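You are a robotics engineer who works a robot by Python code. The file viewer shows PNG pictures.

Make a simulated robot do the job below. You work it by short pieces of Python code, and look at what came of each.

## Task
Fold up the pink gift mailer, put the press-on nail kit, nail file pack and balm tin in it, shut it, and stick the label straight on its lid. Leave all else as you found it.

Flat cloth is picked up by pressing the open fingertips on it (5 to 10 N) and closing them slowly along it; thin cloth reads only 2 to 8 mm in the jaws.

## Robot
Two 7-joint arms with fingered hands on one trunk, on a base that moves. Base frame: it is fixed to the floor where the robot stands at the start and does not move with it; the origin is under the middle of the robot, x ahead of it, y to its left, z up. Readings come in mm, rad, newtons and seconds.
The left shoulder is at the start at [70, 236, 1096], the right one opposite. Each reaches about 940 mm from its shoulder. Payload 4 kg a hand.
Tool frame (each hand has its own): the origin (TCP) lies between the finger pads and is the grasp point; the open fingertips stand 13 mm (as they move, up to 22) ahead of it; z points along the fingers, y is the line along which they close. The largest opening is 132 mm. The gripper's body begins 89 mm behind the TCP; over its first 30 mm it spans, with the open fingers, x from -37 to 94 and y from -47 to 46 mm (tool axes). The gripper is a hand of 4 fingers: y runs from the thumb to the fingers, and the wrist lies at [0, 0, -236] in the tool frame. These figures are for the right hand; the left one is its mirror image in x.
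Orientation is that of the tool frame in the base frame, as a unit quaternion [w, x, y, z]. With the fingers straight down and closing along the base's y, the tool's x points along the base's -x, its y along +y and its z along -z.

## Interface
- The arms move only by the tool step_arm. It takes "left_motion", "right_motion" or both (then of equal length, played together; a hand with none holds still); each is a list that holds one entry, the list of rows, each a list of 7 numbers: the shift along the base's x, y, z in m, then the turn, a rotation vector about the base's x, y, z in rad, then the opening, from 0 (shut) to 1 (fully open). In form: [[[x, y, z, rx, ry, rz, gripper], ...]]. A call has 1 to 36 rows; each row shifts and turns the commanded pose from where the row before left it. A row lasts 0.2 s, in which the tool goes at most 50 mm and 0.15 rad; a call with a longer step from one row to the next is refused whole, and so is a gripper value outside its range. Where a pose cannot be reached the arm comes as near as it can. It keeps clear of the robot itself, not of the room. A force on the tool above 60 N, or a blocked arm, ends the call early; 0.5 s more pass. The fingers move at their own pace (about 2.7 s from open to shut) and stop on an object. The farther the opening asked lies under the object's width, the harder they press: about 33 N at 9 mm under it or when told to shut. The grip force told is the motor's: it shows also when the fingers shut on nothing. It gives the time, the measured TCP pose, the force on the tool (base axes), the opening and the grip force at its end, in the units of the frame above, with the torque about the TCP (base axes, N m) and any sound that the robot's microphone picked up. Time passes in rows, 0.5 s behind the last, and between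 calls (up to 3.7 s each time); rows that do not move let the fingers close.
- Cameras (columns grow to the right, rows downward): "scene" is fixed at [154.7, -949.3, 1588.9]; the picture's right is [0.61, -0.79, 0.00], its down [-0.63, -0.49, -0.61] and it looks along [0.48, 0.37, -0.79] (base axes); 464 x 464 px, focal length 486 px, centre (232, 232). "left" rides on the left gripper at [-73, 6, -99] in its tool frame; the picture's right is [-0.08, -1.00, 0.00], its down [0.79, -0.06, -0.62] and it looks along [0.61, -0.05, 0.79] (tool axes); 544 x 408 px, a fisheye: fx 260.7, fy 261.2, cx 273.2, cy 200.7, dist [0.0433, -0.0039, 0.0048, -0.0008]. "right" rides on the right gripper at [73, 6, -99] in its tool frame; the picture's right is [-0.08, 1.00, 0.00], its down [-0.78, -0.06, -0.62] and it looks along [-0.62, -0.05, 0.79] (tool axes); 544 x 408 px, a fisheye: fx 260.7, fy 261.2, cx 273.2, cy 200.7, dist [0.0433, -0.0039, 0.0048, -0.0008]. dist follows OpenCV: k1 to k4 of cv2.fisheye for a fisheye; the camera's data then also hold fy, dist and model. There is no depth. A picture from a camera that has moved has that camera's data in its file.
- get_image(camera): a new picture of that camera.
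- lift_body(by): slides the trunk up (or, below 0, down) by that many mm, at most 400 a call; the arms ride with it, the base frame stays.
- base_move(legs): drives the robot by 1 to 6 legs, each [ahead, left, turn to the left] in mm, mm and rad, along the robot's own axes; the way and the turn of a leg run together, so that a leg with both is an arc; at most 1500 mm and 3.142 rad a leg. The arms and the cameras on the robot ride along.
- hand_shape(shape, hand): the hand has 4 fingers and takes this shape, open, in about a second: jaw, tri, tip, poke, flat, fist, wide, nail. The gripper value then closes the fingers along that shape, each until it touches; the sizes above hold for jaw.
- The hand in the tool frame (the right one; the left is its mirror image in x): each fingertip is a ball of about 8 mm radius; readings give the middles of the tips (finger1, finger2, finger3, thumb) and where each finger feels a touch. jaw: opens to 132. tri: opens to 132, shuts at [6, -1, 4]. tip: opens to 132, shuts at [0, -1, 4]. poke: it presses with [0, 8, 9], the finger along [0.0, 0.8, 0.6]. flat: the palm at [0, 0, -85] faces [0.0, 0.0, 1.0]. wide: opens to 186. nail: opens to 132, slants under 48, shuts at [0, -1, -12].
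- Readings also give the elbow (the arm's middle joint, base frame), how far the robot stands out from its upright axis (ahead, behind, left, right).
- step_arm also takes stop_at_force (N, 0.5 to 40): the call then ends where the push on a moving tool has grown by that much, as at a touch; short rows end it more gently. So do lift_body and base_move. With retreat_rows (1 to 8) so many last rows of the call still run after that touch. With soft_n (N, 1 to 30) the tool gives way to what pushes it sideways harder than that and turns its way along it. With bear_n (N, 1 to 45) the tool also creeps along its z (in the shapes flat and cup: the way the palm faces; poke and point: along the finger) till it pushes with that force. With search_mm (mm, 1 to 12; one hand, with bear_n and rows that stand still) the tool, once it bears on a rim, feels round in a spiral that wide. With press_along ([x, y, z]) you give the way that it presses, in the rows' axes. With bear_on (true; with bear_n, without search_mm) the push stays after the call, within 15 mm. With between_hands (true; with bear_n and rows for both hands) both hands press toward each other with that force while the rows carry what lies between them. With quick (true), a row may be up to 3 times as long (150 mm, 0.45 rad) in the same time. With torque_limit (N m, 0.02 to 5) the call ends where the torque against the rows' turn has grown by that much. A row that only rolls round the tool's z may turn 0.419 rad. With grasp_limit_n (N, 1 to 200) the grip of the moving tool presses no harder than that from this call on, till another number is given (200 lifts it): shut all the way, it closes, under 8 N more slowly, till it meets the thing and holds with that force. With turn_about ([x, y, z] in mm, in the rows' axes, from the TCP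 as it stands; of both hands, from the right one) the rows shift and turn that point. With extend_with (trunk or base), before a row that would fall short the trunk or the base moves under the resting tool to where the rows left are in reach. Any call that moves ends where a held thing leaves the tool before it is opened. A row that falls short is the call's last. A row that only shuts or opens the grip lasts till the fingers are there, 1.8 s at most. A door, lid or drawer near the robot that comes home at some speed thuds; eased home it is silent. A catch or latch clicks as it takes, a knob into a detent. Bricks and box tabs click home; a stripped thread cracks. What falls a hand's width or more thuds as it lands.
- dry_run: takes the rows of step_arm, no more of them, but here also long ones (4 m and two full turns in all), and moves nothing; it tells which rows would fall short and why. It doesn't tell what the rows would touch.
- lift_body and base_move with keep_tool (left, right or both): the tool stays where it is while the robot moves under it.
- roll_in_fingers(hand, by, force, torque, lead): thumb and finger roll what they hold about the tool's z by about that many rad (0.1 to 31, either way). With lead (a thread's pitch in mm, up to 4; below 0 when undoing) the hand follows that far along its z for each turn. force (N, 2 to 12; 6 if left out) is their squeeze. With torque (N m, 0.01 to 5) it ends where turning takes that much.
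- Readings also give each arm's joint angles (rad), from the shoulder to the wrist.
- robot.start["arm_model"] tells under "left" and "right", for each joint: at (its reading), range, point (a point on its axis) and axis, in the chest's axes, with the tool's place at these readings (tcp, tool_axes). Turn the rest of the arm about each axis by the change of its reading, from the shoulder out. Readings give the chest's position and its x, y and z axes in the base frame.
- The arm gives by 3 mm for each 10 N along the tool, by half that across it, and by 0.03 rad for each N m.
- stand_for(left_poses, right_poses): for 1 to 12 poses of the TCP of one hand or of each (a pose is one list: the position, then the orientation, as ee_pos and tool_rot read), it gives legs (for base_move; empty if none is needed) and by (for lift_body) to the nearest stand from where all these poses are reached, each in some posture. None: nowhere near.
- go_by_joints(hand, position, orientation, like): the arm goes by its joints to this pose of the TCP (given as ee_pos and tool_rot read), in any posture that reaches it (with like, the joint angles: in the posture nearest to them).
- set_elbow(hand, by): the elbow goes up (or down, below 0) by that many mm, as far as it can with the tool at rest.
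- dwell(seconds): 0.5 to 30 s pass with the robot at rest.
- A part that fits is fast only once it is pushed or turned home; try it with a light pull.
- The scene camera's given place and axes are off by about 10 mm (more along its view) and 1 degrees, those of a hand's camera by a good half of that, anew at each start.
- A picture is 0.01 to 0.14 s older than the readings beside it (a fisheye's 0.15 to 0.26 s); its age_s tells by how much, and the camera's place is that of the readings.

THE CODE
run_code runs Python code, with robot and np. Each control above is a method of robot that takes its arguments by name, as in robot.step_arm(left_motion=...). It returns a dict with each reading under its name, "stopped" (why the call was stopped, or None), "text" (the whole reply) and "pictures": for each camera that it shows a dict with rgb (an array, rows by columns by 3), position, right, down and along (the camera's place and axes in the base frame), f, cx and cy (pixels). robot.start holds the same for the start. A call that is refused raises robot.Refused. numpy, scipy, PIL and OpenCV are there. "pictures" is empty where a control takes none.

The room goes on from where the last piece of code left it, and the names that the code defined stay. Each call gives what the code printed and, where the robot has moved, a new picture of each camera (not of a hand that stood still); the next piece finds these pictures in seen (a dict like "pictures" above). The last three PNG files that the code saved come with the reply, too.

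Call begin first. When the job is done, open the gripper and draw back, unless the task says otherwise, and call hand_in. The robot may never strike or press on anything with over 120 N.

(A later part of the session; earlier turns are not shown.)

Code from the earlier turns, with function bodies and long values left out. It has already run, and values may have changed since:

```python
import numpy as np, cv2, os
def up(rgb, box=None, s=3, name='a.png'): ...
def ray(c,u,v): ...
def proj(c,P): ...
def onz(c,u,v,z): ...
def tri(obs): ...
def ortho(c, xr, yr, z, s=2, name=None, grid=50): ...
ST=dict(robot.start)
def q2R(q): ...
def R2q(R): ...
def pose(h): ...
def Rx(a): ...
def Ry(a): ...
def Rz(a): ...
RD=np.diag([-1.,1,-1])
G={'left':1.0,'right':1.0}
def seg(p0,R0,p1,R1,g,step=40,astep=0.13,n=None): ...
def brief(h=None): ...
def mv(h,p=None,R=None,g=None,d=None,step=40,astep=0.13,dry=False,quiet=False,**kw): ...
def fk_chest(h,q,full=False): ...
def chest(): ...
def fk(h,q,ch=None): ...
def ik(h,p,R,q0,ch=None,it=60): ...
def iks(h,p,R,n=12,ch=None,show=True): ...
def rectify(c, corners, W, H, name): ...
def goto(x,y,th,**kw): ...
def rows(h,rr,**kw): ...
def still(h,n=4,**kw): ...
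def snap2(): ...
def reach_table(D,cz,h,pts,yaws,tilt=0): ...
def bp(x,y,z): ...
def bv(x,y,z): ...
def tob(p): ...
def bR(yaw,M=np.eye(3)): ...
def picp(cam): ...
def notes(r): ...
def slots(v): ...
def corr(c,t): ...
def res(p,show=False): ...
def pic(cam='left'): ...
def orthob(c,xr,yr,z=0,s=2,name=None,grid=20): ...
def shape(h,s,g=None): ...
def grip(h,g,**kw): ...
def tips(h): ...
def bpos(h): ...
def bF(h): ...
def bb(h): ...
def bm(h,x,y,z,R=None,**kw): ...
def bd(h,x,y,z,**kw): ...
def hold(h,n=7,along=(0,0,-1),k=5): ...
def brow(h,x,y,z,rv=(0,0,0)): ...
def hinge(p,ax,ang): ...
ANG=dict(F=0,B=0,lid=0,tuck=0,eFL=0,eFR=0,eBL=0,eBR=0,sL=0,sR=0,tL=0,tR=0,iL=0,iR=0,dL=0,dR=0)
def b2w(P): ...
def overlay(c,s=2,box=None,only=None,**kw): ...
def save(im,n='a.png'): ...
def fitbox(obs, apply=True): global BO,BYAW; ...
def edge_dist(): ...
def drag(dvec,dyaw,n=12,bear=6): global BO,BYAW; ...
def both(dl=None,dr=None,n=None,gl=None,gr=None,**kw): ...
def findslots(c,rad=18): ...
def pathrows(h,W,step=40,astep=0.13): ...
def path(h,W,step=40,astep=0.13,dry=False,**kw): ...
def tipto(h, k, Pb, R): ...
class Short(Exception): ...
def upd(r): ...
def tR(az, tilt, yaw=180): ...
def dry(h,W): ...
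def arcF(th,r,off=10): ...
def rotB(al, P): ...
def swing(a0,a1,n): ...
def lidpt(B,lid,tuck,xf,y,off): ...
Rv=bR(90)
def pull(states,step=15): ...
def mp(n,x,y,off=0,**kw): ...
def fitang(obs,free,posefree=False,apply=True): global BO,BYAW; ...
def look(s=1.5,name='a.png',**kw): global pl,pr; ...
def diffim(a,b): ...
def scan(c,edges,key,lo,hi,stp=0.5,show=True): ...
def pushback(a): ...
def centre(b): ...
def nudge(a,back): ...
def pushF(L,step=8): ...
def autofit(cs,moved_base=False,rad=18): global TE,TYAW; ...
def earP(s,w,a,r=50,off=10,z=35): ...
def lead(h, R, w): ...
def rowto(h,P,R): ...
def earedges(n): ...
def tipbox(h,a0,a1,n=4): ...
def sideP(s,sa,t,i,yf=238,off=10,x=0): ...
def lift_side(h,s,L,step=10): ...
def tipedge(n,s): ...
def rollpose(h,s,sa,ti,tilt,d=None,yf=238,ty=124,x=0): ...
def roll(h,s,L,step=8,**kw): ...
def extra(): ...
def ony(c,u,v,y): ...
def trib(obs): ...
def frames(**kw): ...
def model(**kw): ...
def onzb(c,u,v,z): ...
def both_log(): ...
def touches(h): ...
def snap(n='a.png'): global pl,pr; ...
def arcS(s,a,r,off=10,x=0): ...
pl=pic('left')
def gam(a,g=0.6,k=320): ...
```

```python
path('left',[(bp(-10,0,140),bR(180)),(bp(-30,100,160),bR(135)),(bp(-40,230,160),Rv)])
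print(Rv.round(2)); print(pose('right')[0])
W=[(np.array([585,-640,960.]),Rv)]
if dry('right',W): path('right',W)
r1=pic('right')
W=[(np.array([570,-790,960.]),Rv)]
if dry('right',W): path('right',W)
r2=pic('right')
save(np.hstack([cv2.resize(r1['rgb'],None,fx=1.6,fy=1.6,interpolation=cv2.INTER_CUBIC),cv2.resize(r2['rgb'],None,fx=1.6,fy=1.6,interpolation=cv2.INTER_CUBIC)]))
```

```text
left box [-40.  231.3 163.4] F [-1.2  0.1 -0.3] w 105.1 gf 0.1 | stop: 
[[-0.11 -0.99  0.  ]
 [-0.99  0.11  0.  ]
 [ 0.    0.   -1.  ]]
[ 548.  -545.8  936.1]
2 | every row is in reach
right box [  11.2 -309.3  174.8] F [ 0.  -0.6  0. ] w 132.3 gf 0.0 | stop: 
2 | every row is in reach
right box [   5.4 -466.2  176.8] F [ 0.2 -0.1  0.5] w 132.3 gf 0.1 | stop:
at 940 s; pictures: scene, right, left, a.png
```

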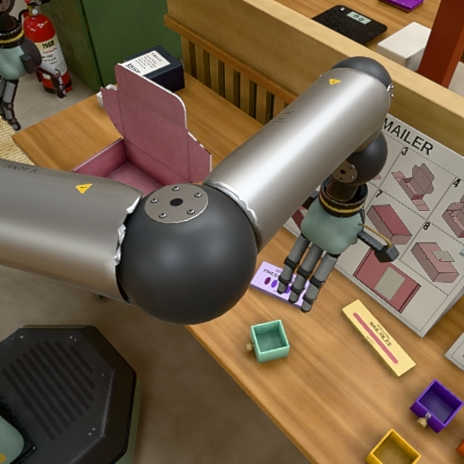

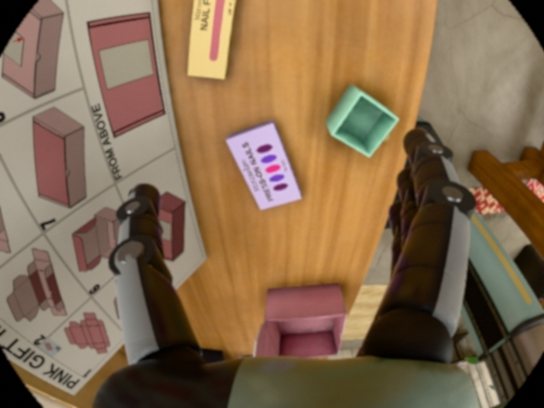

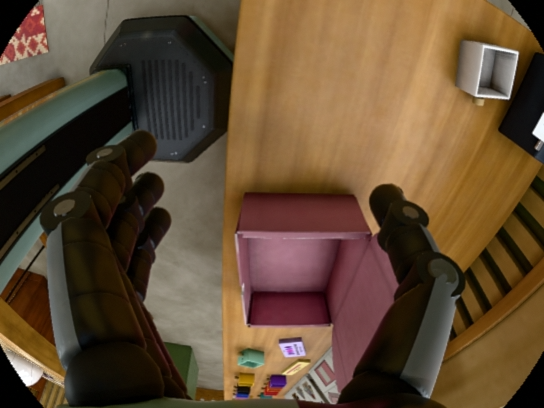

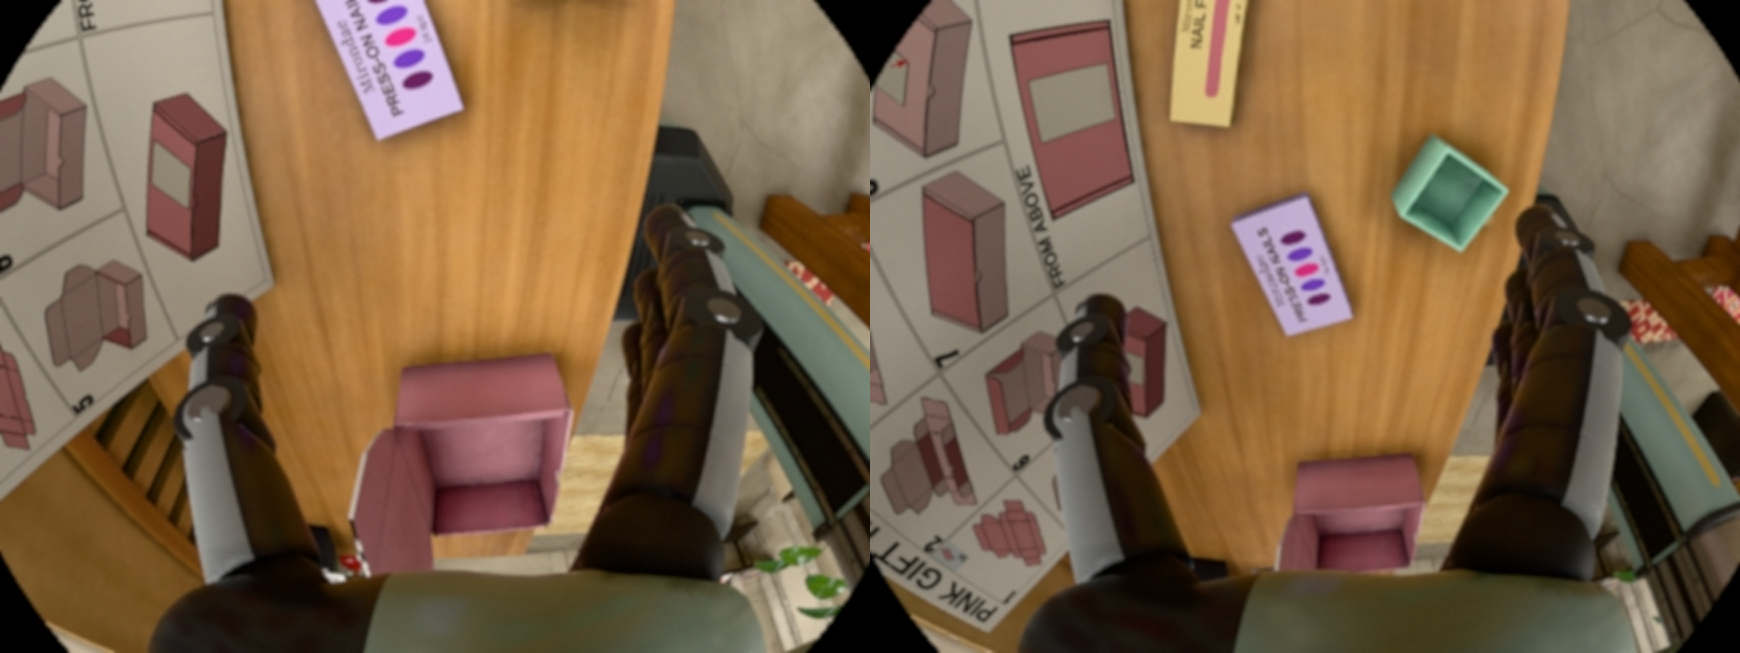

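```python
W=[(np.array([555,-900,940.]),Rv)]
if dry('right',W): path('right',W)
r3=pic('right')
k=1.6
for a,b in [((379,140),(1288-870,336)),((463,110),(1353-870,317))]:
    print(tri([(r1,a[0]/k-.2,a[1]/k-.2),(r2,b[0]/k-.2,b[1]/k-.2)]))
up(r3['rgb'],None,2.5,'a.png'); up(r2['rgb'],(170,0,370,230),5,'b.png')
```

```text
2 | every row is in reach
right box [  -1.8 -575.5  157.4] F [ 0.1 -0.5  0.9] w 132.3 gf 0.0 | stop: 
(array([ 613.8, -663.4,  807.1]), array([3., 3.]))
(array([ 560.2, -671.4,  804.2]), array([3.2, 3.2]))
at 942 s; pictures: scene, right, a.png, b.png
```

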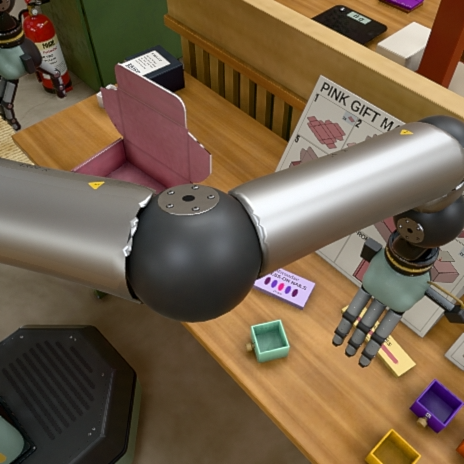

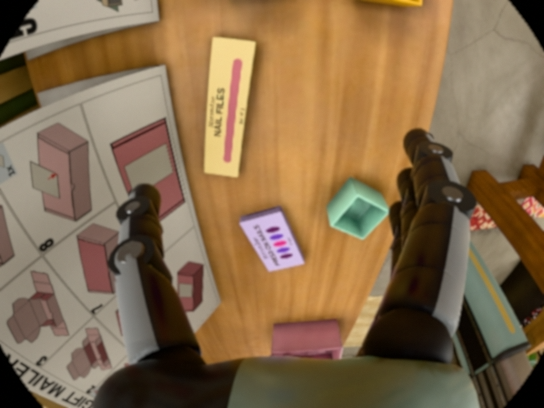

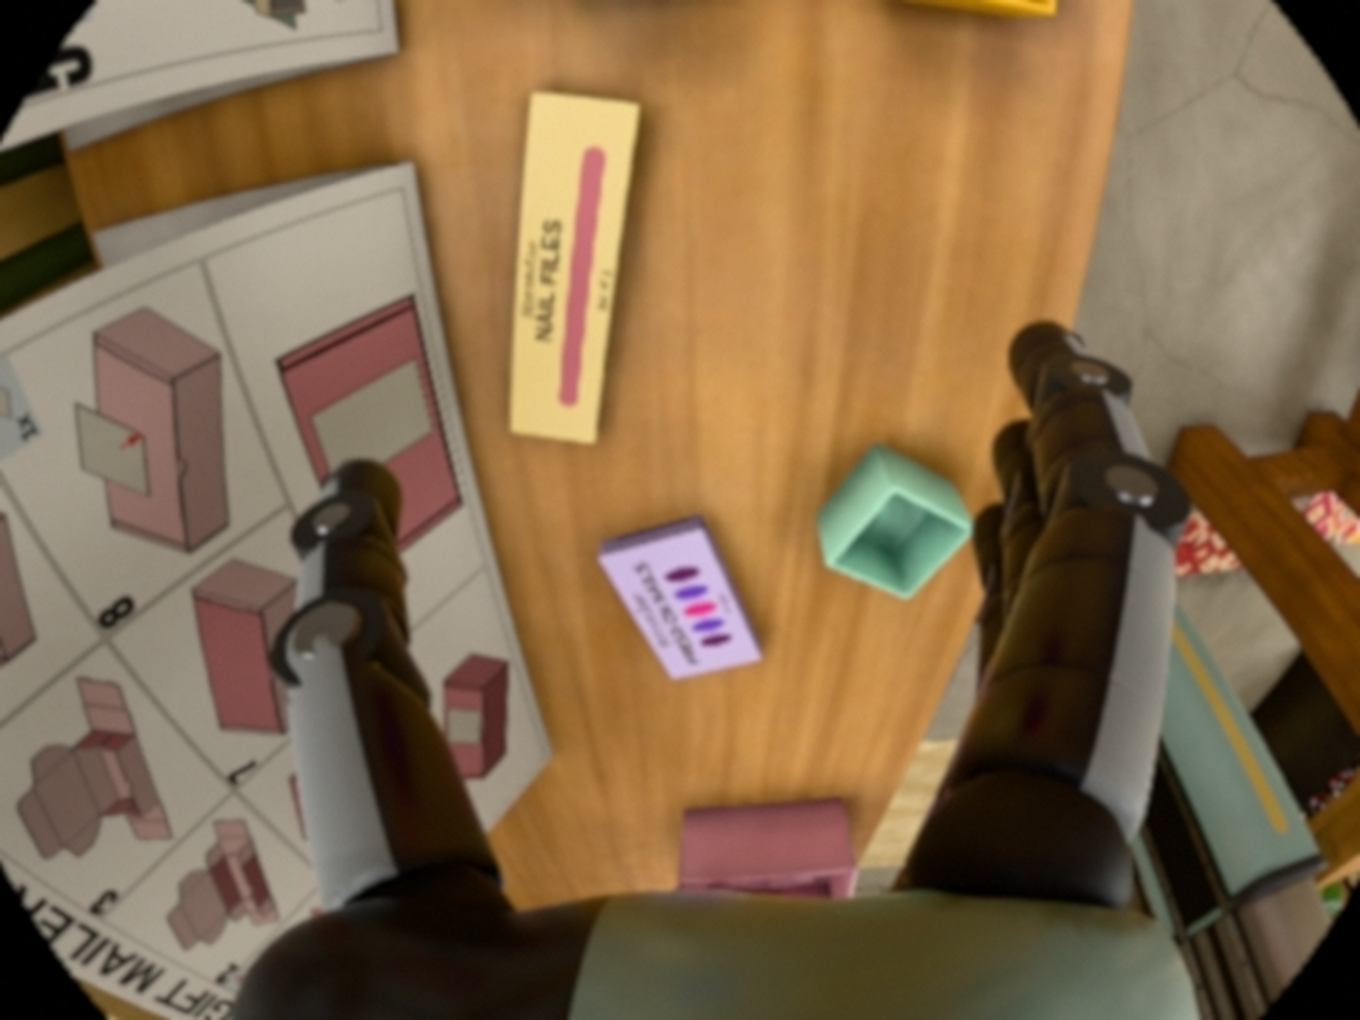

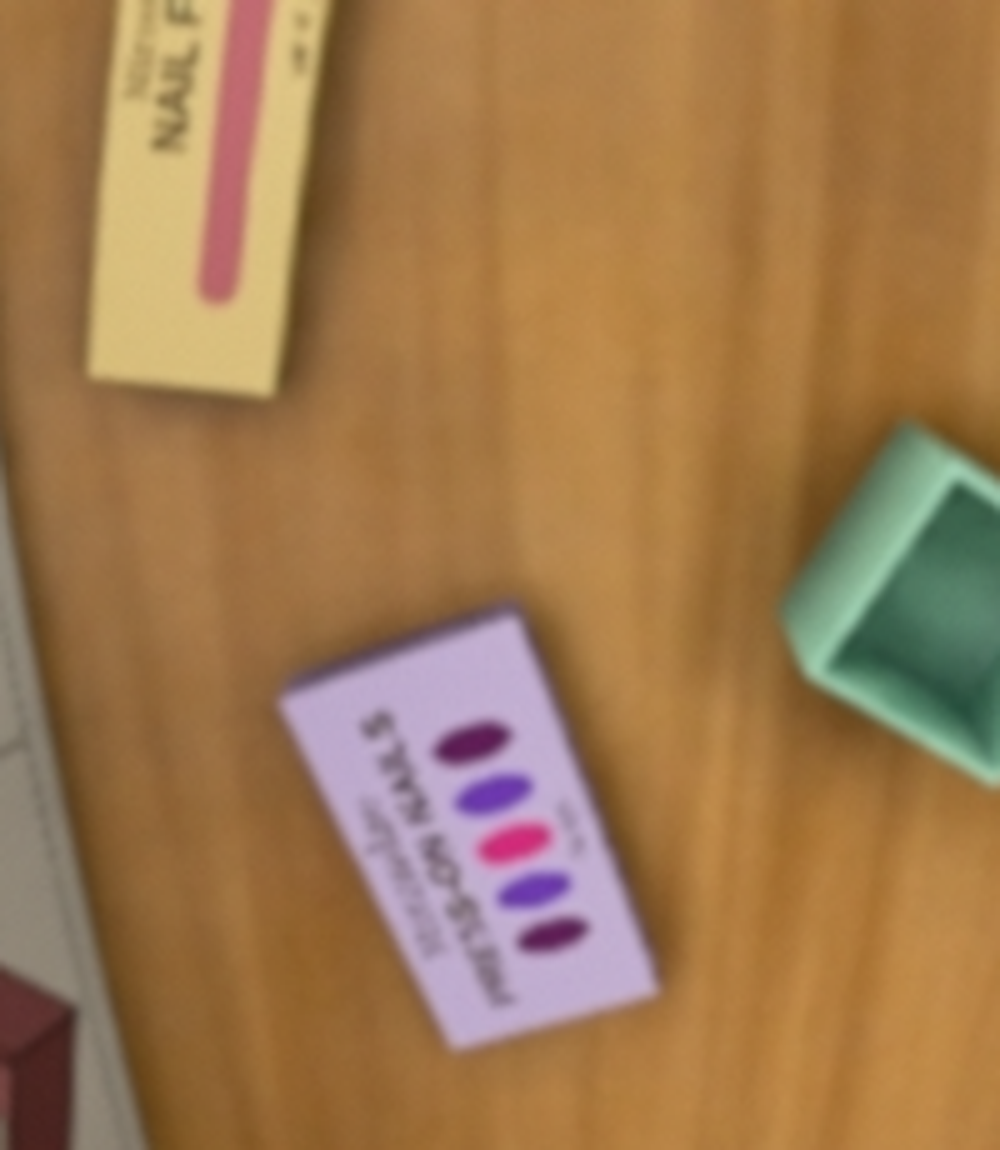

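```python
f2=lambda u,v:(r2,170+u/5-.4,v/5-.4); f3=lambda u,v:(r3,u/2.5-.3,v/2.5-.3)
for n,a,b in [('k1',(453,1053),(674,680)),('k2',(661,993),(762,659)),('k3',(520,610),(702,527)),('k4',(277,698),(599,556)),('f1',(87,378),(510,432)),('f2',(276,398),(596,443))]:
    print(n,tri([f2(*a),f3(*b)]))
for z in (795,800):
    K=np.array([onz(*f2(*a),z) for a in [(453,1053),(661,993),(520,610),(277,698)]]); print(z,K.mean(0).round(1),np.linalg.norm(K-np.roll(K,1,0),axis=1).round(1),np.degrees(np.arctan2(*((K[0]-K[1]+K[3]-K[2])[[1,0]]))),np.degrees(np.arctan2(*((K[0]-K[3]+K[1]-K[2])[[1,0]])))-90)
for z in (789,795):
    K=np.array([onz(*f3(*a),z) for a in [(510,432),(596,443),(640,103),(532,93)]]); print(z,K.mean(0).round(1),np.linalg.norm(K-np.roll(K,1,0),axis=1).round(1),np.degrees(np.arctan2(*((K[0]-K[3]+K[1]-K[2])[[1,0]])))-90)
print('kit base edge',onz(*f3(697,516),781),onz(*f3(600,542),781))
print('sheet bottom',onz(*f3(553,757),781),onz(*f3(413,162),781))
print('drawer',[onz(*f3(*a),781).round() for a in [(877,444),(817,522)]])
```

```text
k1 (array([ 614.3, -653.5,  795.1]), array([0.3, 0.3]))
k2 (array([ 557.1, -662.8,  793.9]), array([0.2, 0.2]))
k3 (array([ 575.2, -772.3,  794. ]), array([0.6, 0.6]))
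k4 (array([ 632.8, -761.6,  792.9]), array([0.2, 0.2]))
f1 (array([ 654.1, -842.4,  791.6]), array([0.2, 0.2]))
f2 (array([ 616. , -828. ,  790.4]), array([0.1, 0.1]))
795 [ 594.6 -713.1  795. ] [110.4  58.5 110.3  58.8] 9.99898318251645 9.250485103728082
800 [ 593.9 -716.   800. ] [108.3  57.4 108.3  57.7] 9.998983182516495 9.250485103728082
789 [ 609.6 -904.9  789. ] [151.   41.2 151.3  40.5] -20.475511749643758
795 [ 608.  -906.6  795. ] [147.5  40.3 147.8  39.6] -20.47551174964373
kit base edge [ 578.7681724  -769.60669585  781.        ] [ 633.56143749 -761.16566206  781.        ]
sheet bottom [ 734.14699124 -547.81163587  781.        ] [ 659.64822129 -969.79071014  781.        ]
drawer [array([ 484., -798.,  781.]), array([ 517., -754.,  781.])]
at 942 s; pictures: none, as the robot has not moved
```

```python
pl=pic('left'); p,R=pose('left')
def tool_pt(u,v,x):
    o=R.T@(pl['position']-p); d=R.T@ray(pl,u,v); return (o+d*(x-o[0])/d[0]).round(0)
for g,pts in [(125,[(65,206),(93,154),(436,266),(424,212)]),(72,[(76,203),(129,150),(436,266),(385,210)]),(46,[(91,198),(153,147),(422,262),(365,207)]),(16,[(126,191),(196,146),(396,252),(322,208)])]:
    print(g,[tool_pt(*q,x)[1:] for q,x in zip(pts,(-33,-32,-11,-10))])
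```

```text
125 [array([ 57., -50.]), array([ 67., -19.]), array([-61., -47.]), array([-72., -15.])]
72 [array([ 54., -49.]), array([ 52., -16.]), array([-61., -47.]), array([-51., -15.])]
46 [array([ 50., -46.]), array([ 43., -13.]), array([-56., -45.]), array([-42., -14.])]
16 [array([ 41., -42.]), array([ 27., -12.]), array([-46., -40.]), array([-22., -16.])]
at 942 s; pictures: none, as the robot has not moved
```

```python
KC=np.array([594.8,-712.6]); RK=Rz(9.6)@RD
W=[(np.array([570,-790,950.]),Rz(50)@RD),(np.array([*KC,900.]),RK),(np.array([*KC,830.]),RK)]
if dry('right',W): path('right',W)
pr=pic('right')
def ortho_w(c,ctr,z,half=90,s=5,name='a.png'):
    return ortho(c,(ctr[0]-half,ctr[0]+half),(ctr[1]-half,ctr[1]+half),z,s,name,20)
ortho_w(pr,KC,794); print(pose('right')[0])
```

```text
5 | every row is in reach
right box [  27.  -383.1   46.5] F [-0.4  0.8  0.5] w 132.3 gf 0.0 | stop: 
[ 595.6 -710.4  829.5]
at 945 s; pictures: scene, right, a.png
```

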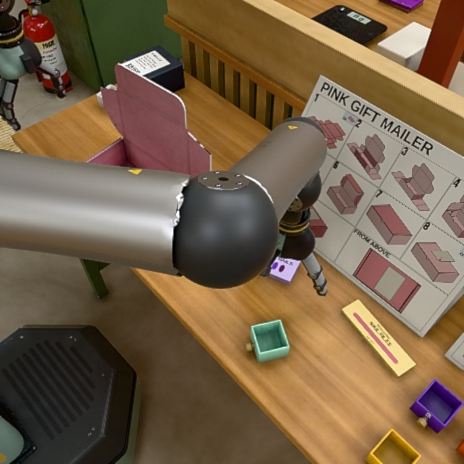

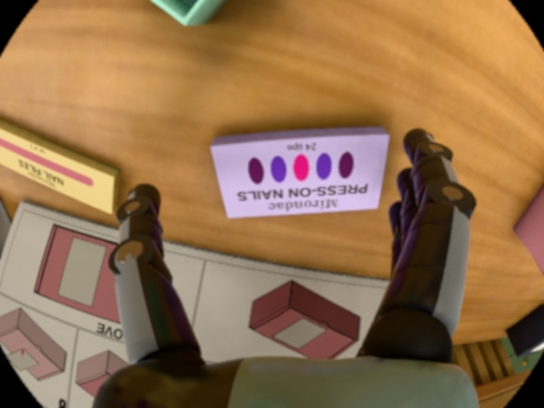

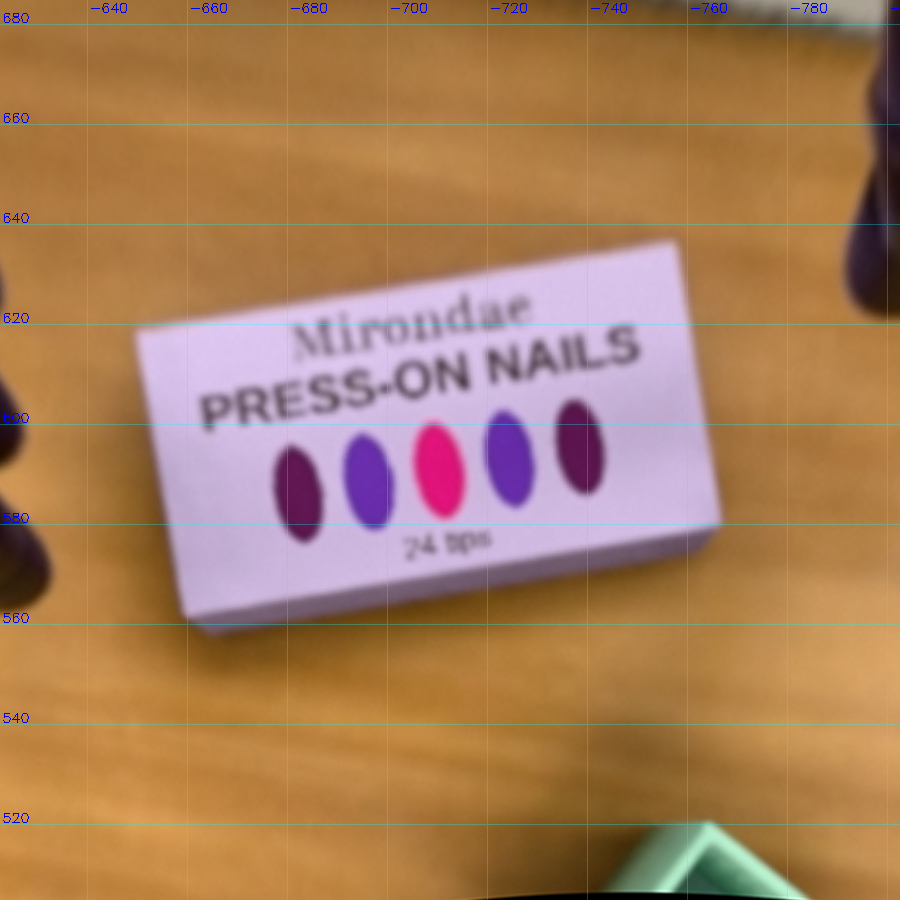

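```python
KC=np.array([598.8,-708.2]); RK=Rz(9.3)@RD
path('right',[(np.array([*KC,812.]),RK)],step=10); still('right',2); path('right',[(np.array([*KC,806.]),RK)],step=10); 
r=rows('right',[[0,0,-0.002,0,0,0,1.0]]*8,stop_at_force=3); print(pose('right')[0],r['stopped'],ST.get('right_touch'))
rows('right',[[0,0,0.001,0,0,0,1.0]]+[[0,0,0,0,0,0,1.0]]*2); bb('right'); print(pose('right')[0])
```

```text
right box [  28.1 -382.5   29. ] F [ 0.5  0.3 -0.5] w 132.3 gf 0.2 | stop: 
right box [  31.7 -380.7   23.6] F [-0.4 -0.7  0.4] w 132.3 gf 0.1 | stop: 
[ 598.7 -708.5  804.8] stopped in row 3 (right hand): the force on the tool changed by as much as was asked; the commanded pose now lies on the row's line, as far along as the tool got [None, None, [-23.7, 74.4, 12.6], None]
right box [  28.7 -380.9   22.8] F [0.3 0.2 1.3] w 132.3 gf 0.1 | stop: 
[ 597.4 -708.3  805.8]
at 949 s; pictures: scene, right
```

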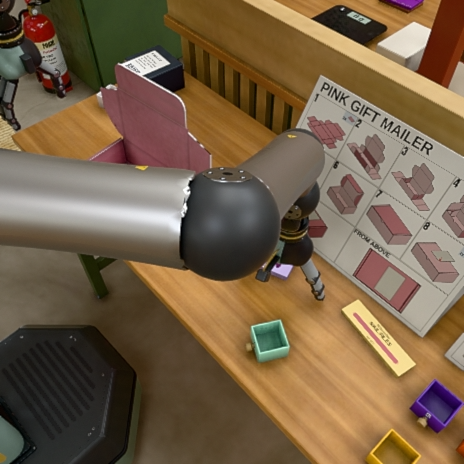

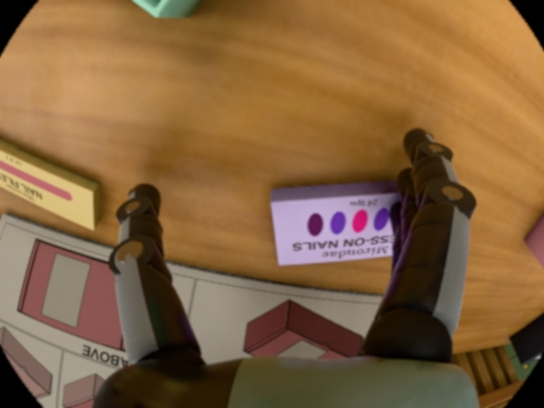

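```python
print(ST['text'])
q1=pic('right')
path('right',[(np.array([*KC,835.]),RK)],step=10); still('right',2)
q2=pic('right'); print(pose('right'))
ortho_w(q1,KC,794,half=110,s=4,name='a.png'); ortho_w(q2,KC,794,half=110,s=4,name='b.png')
```

```text
time: 948.6
left_ee_pos: [562.7, -93.4, 946.5]
left_tool_rot: [0.0, -0.668, 0.745, 0.001]
left_force: [-0.6, 1.0, 0.6]
left_mean force: [0.07, 0.15, 0.38]
left_ft_torque: [0.03, 0.0, -0.03]
left_width: 105.1
left_gripper_force: 0.1
left_shape: jaw
left_fingertips: [[-23.0, 61.1, 6.0], [-0.4, 59.9, 4.6], [23.1, 60.7, 5.7], [-0.1, -62.3, 3.0]]
left_joint angles: [2.094, 0.653, -2.15, 2.363, -1.115, 0.122, 0.079]
left_elbow: [550.2, 163.5, 1379.4]
right_ee_pos: [597.4, -708.3, 805.8]
right_tool_rot: [-0.002, -0.082, 0.997, 0.002]
right_force: [0.7, -0.5, 0.6]
right_mean force: [0.35, 0.16, 1.32]
right_ft_torque: [0.06, 0.01, 0.02]
right_width: 132.3
right_gripper_force: 0.1
right_shape: jaw
right_fingertips: [[22.2, 73.8, 4.7], [0.2, 74.4, 5.5], [-22.9, 74.3, 5.1], [0.2, -75.0, 3.9]]
right_touch: [-, -, [-23.1, 73.6, 11.6], -]
right_joint angles: [1.703, 1.052, -2.187, 1.607, -1.068, 0.051, 0.244]
right_elbow: [352.7, -766.3, 1257.7]
right joints allow a turn about the tool's z of: [2.793, -3.316]
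trunk travel left (down, up): [-728.0, 212.0]
robot x, y, heading: [165.1, -210.6, -0.139]
stands out: [553.0, 288.0, 504.0, 604.0]
chest position: [166.6, -211.8, 1248.8]
chest axes: [[0.9903, -0.1389, -0.0032], [0.1389, 0.9903, 0.0008], [0.0031, -0.0013, 1.0]]
right box [  31.1 -380.8   52.4] F [ 1.4 -0.5  0.7] w 132.3 gf 0.1 | stop: 
(array([ 599.8, -708.5,  835.3]), array([[-0.98623243, -0.16534869,  0.0023239 ],
       [-0.16535668,  0.98622644, -0.00381855],
       [-0.0016605 , -0.00415025, -0.99999001]]))
at 950 s; pictures: scene, right, a.png, b.png
```

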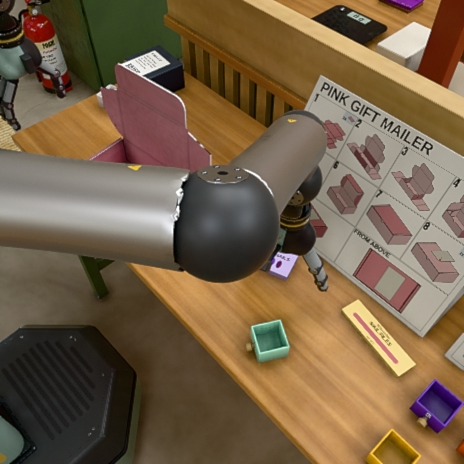

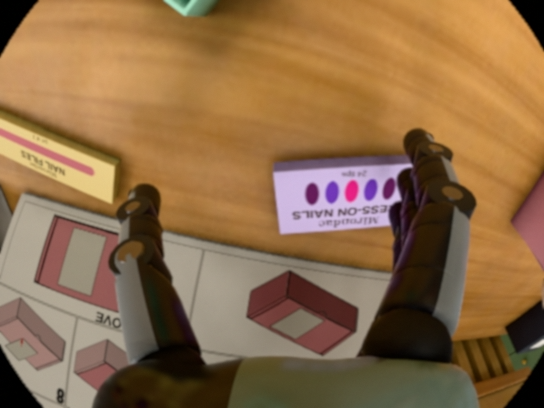

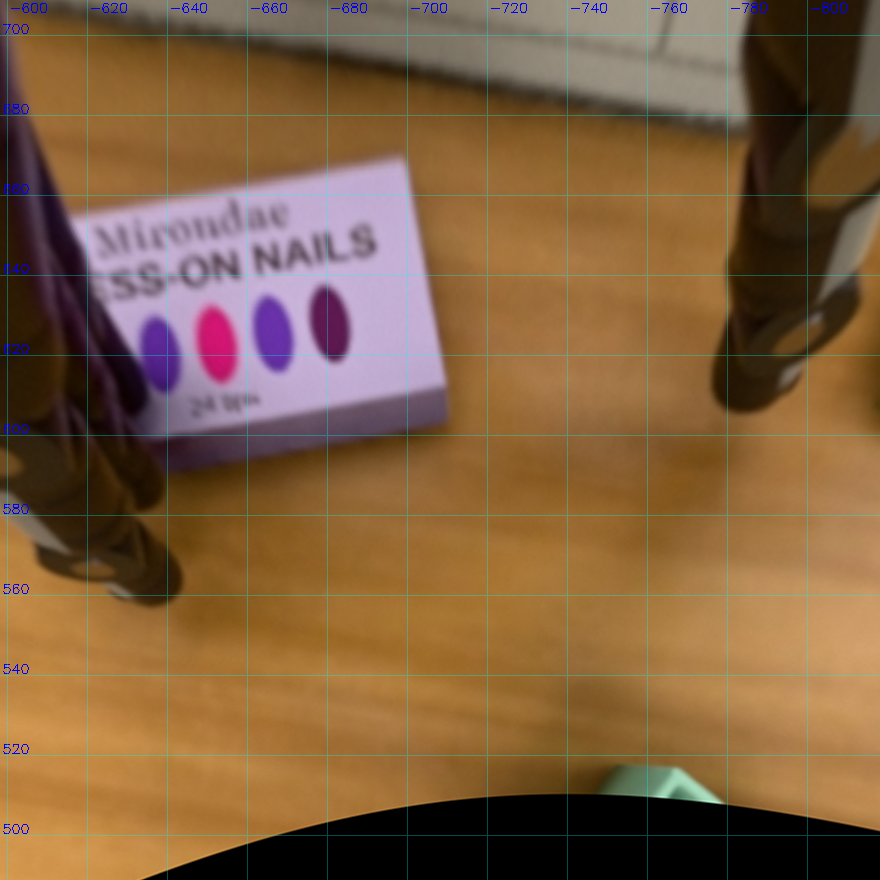

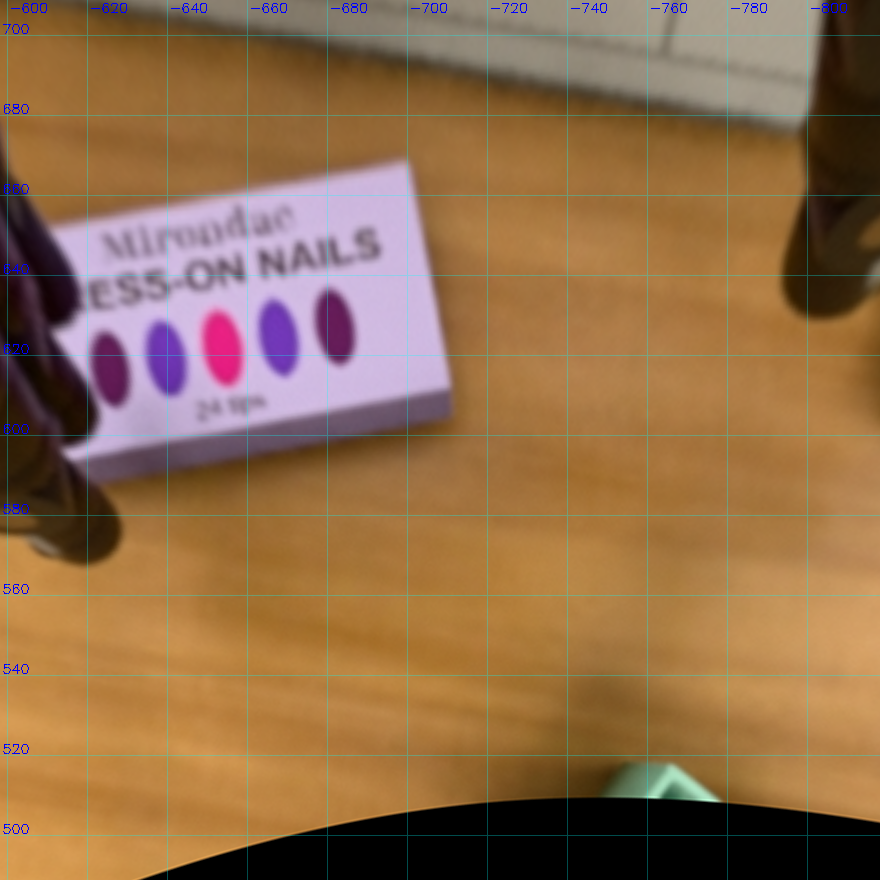

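```python
KC=np.array([630.2,-651.4]); RK=Rz(10.2)@RD
path('right',[(np.array([*KC,835.]),RK)],step=20); path('right',[(np.array([*KC,813.]),RK)],step=10); still('right',2)
q2=pic('right'); print(pose('right')[0])
ortho_w(q2,KC,794,half=100,s=4,name='b.png');
```

```text
right box [  57.6 -322.    51.6] F [ 0.4 -0.5  1.1] w 131.5 gf 0.0 | stop: 
right box [  59.8 -321.5   29.9] F [-0.5  0.5 -0.2] w 131.5 gf 0.0 | stop: 
[ 631.4 -650.7  813. ]
at 953 s; pictures: scene, right, b.png
```

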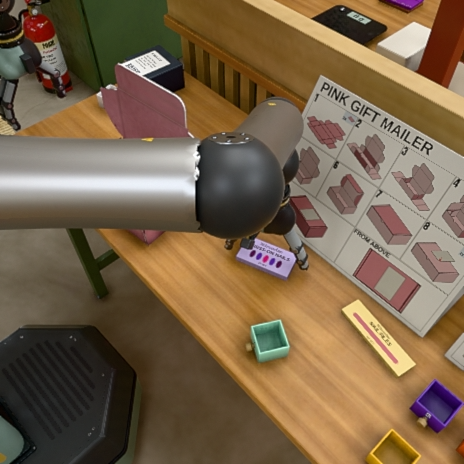

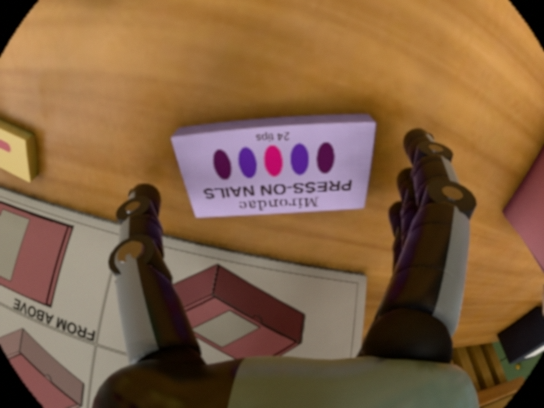

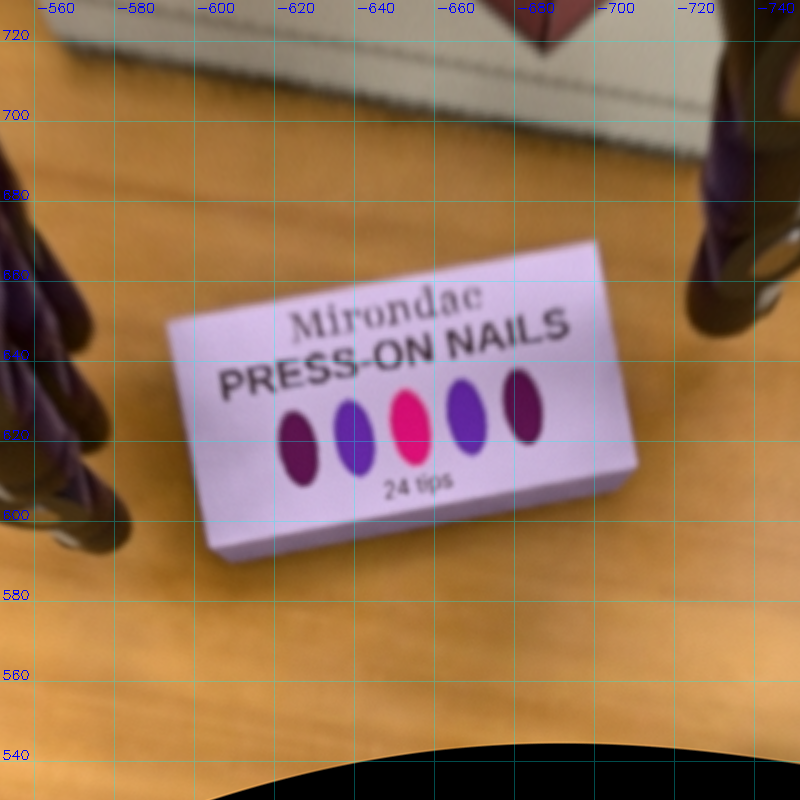

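```python
KC=np.array([631.3,-651.6]); RK=Rz(10.6)@RD
path('right',[(np.array([*KC,803.]),RK)],step=5,stop_at_force=3)
r=rows('right',[[0,0,-0.0015,0,0,0,1.0]]*8,stop_at_force=3); print(pose('right')[0],(r['stopped'] or '')[:30],ST.get('right_touch'))
if pose('right')[0][2]<799:
    rows('right',[[0,0,0.0012,0,0,0,1.0]]+[[0,0,0,0,0,0,1.0]]*2); bb('right')
    grip('right',0.7,grasp_limit_n=10); still('right',3); bb('right'); print(ST.get('right_touch'))
    if ST['right_width']>100:
        rows('right',[[0,0,0.008,0,0,0,G['right']]]*4); rows('right',[[0,0,0.02,0,0,0,G['right']]]*4); still('right',3); bb('right')
pr=pic('right')
```

```text
right box [  59.8 -323.4   20.8] F [-0.9  0.4  0.2] w 131.5 gf 0.1 | stop: 
[ 631.7 -652.2  791.7]  [[22.6, 73.5, 12.8], [-0.1, 73.8, 12.3], None, [-0.2, -75.0, 11.1]]
right box [  58.4 -322.9    9.8] F [0.2 0.  0.1] w 131.2 gf 0.1 | stop: 
right box [  58.5 -322.6   10.2] F [-0.1  0.2  1.4] w 105.4 gf 10.0 | stop: 
[[22.8, 56.1, 7.9], [-0.5, 52.9, 4.9], [-22.3, 53.8, 6.4], [0.0, -57.1, 2.8]]
right box [  58.  -322.9  121.7] F [-0.  -0.  -0.3] w 104.7 gf 9.6 | stop:
at 962 s; pictures: scene, right
```

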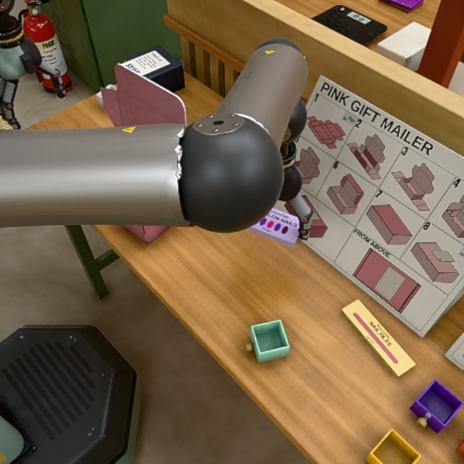

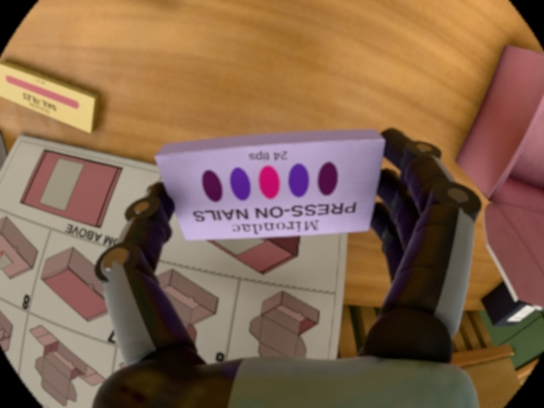

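```python
path('right',[(bp(-26,-270,125),bR(0)),(bp(-24,-20,110),bR(0))],step=30); still('right',2)
look(s=1.6)
```

```text
right box [-22.5 -22.4 107.6] F [-0.2  0.1  0. ] w 103.6 gf 10.3 | stop:
at 966 s; pictures: scene, right, a.png
```

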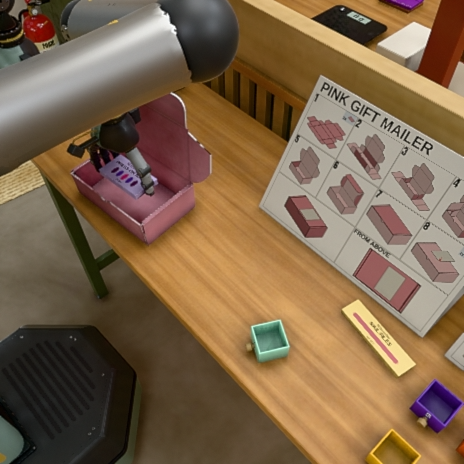

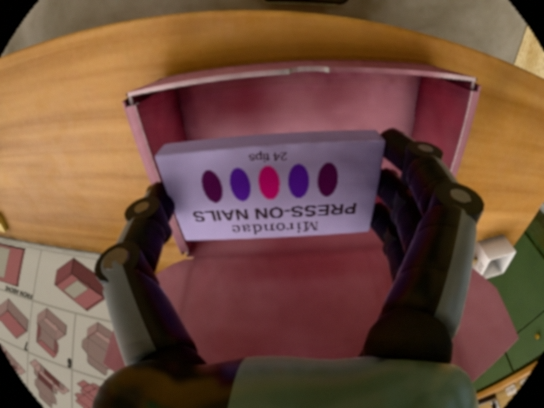

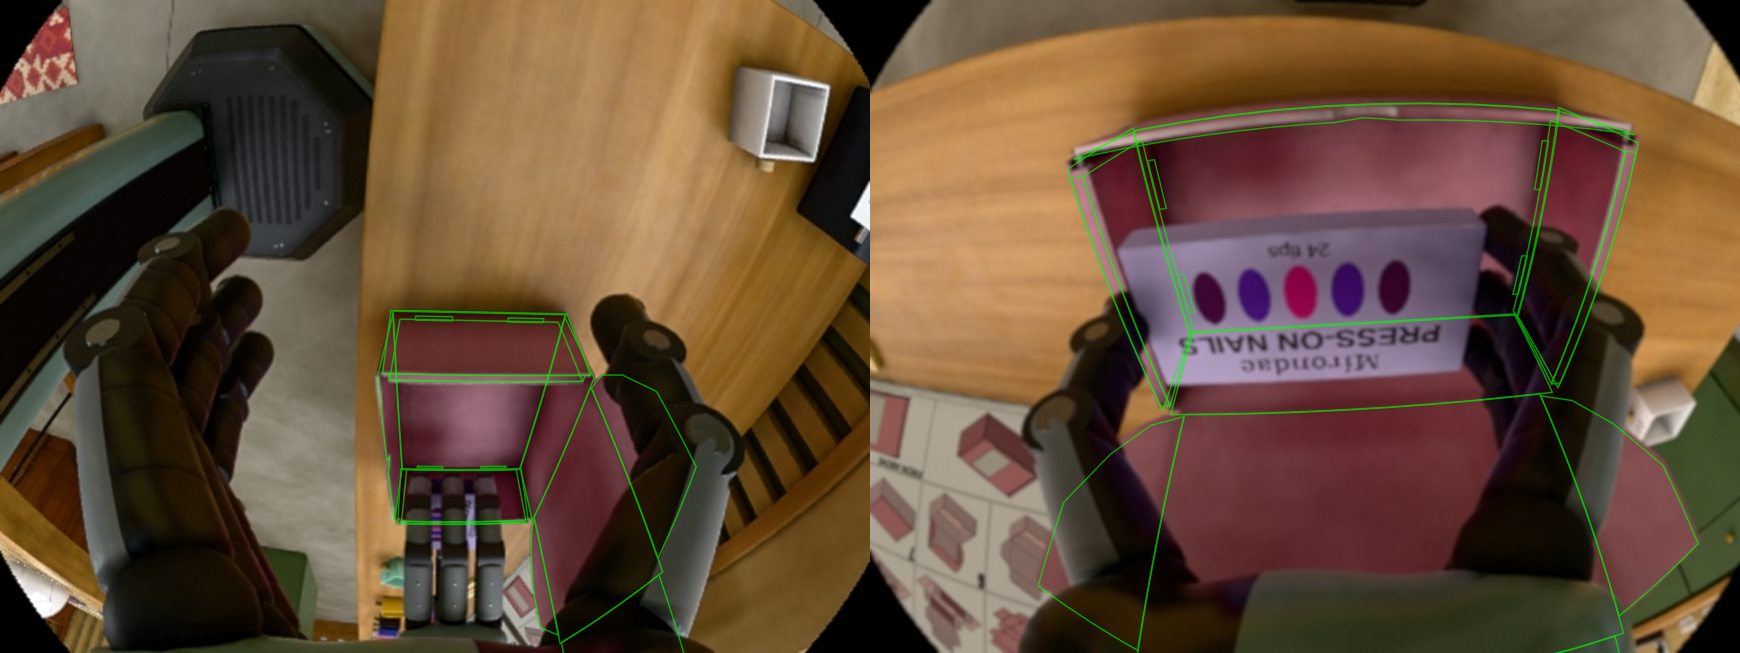

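```python
path('right',[(bp(-27,-22,75),bR(0)),(bp(-27,-22,28),bR(0))],step=12,stop_at_force=3)
r=rows('right',[brow('right',0,0,-2)]*11,stop_at_force=2.5); bb('right')
grip('right',0.88); still('right',2); bb('right')
bd('right',0,0,20,step=8); bd('right',0,0,95,step=25)
look(s=1.6)
```

```text
right box [-28.2 -18.7  30.2] F [-0.4 -0.9  0.2] w 103.6 gf 9.6 | stop: 
right box [-27.5 -20.4  14. ] F [ 0.2 -0.2 -0.1] w 103.3 gf 9.8 | stop: stopped in row 10 (right hand): the force on the tool changed by as mu
right box [-27.4 -20.5  14.1] F [ 0.2  0.3 -0. ] w 115.5 gf 0.1 | stop: 
right box [-27.  -19.5  34.5] F [-0.4  0.4  1.5] w 115.5 gf 0.1 | stop: 
right box [-27.9 -19.4 132.1] F [-0.2 -0.3  0.9] w 115.5 gf 0.0 | stop:
at 976 s; pictures: scene, right, a.png
```

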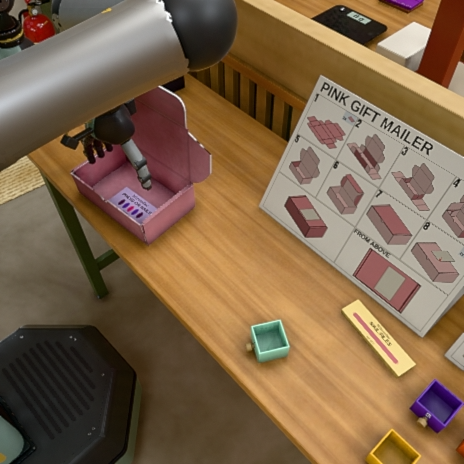

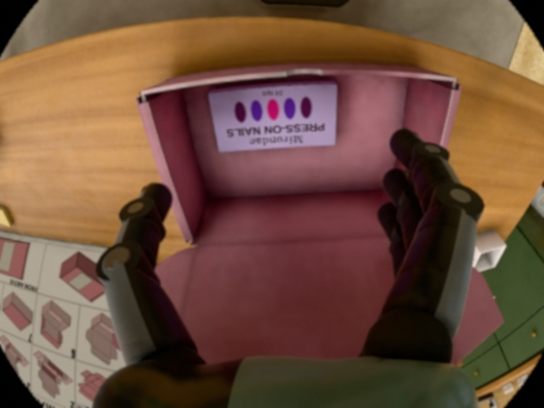

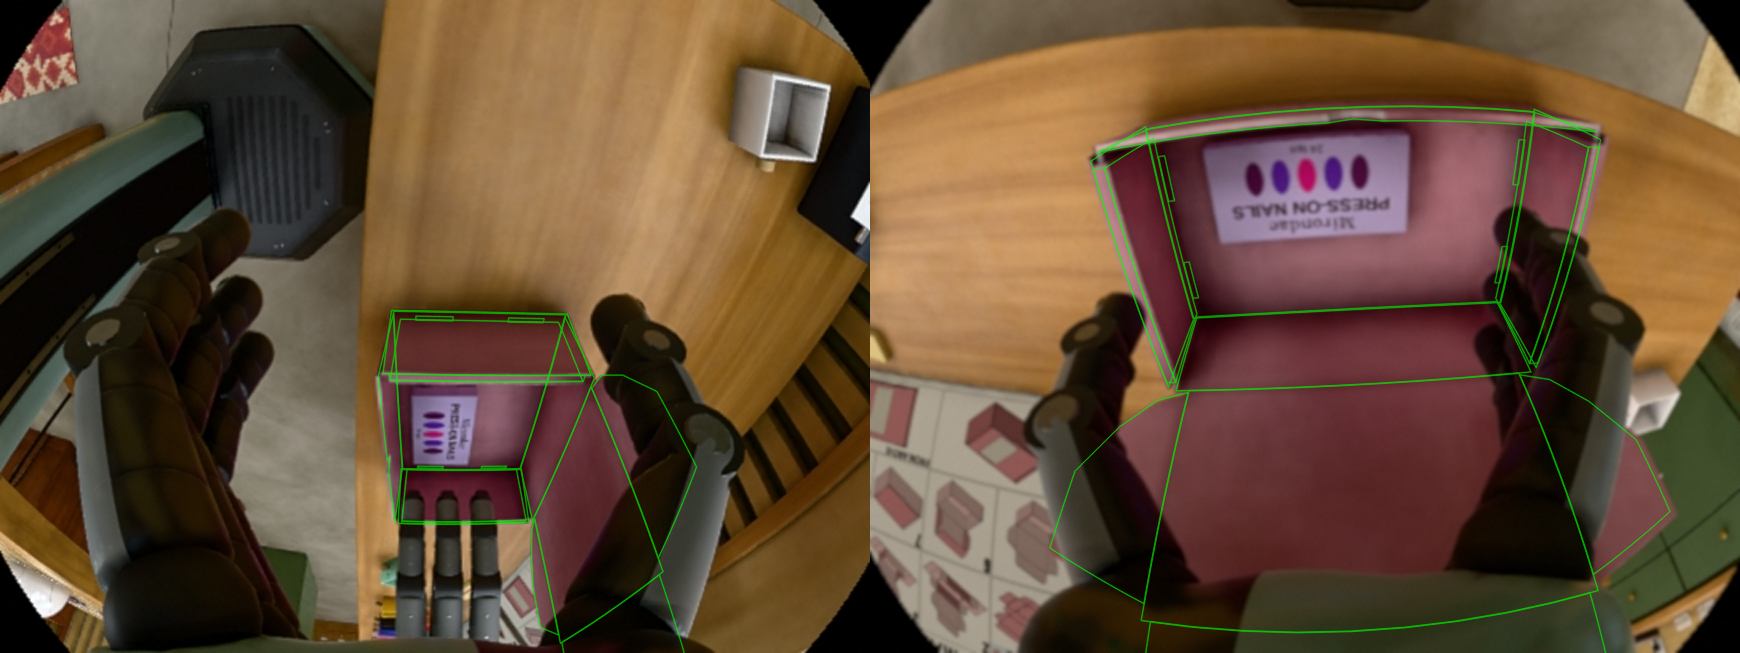

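```python
FC=np.array([609.3,-905.3]); RF=Rz(90-20.5)@RD
G['right']=0.52
W=[(bp(-30,-260,140),bR(20)),(np.array([570,-760,930.]),Rz(50)@RD),(np.array([FC[0]-8,FC[1],890.]),RF),(np.array([*FC,835.]),RF)]
if dry('right',W): path('right',W); still('right',2)
q2=pic('right'); print(pose('right')[0])
ortho_w(q2,FC,790,half=100,s=4,name='b.png');
```

```text
8 | every row is in reach
right box [  52.6 -576.5   48. ] F [-0.2 -0.1  0.2] w 68.8 gf 0.0 | stop: 
[ 610.5 -905.   831.2]
at 982 s; pictures: scene, right, b.png
```

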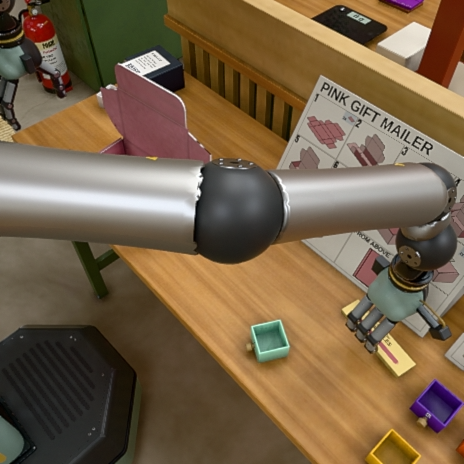

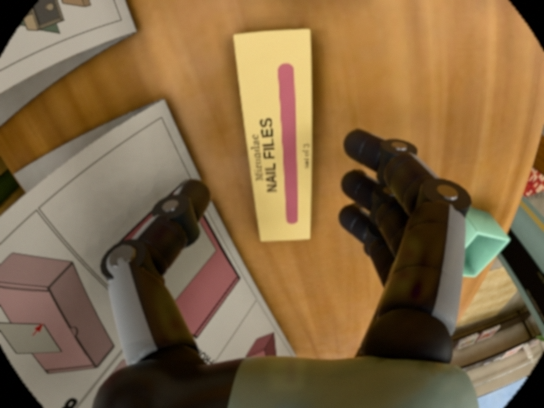

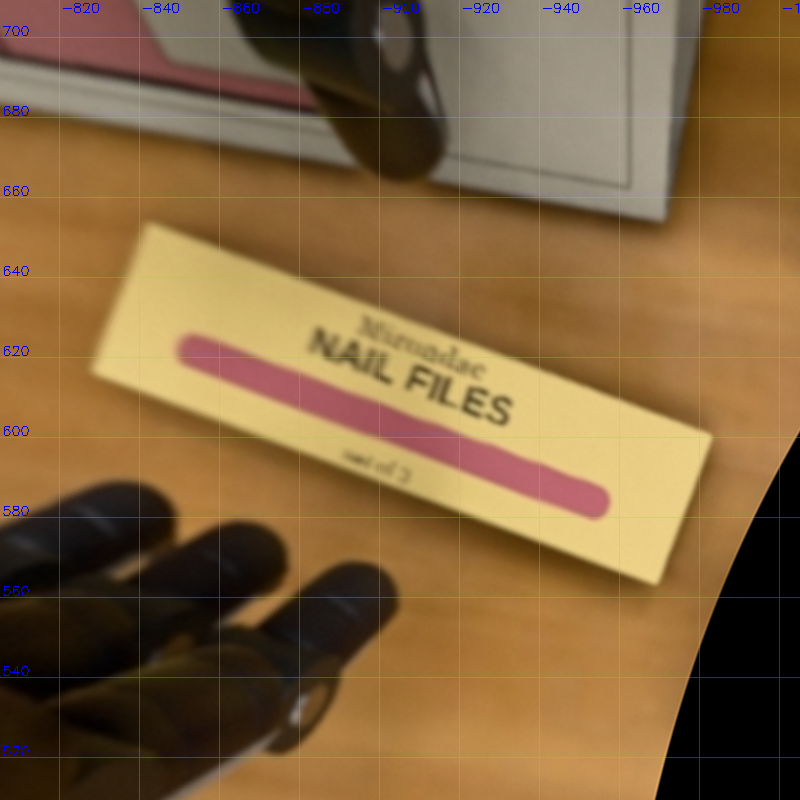

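```python
FC=np.array([608.2,-905.4]); RF=Rz(90-20.6)@RD
G['right']=0.45
path('right',[(np.array([*FC,808.]),RF)],step=8,stop_at_force=3); still('right',2)
q2=pic('right'); print(pose('right')[0])
def blob(c,z,ctr,fn,half=120):
    im=ortho(c,(ctr[0]-half,ctr[0]+half),(ctr[1]-half,ctr[1]+half),z,2,None,1000); return im
ortho_w(q2,FC,790,half=100,s=4,name='b.png');
```

```text
right box [  50.6 -575.6   24.9] F [-0.3 -0.4  0.3] w 59.1 gf 0.0 | stop: 
[ 608.1 -904.   808.1]
at 983 s; pictures: scene, right, b.png
```

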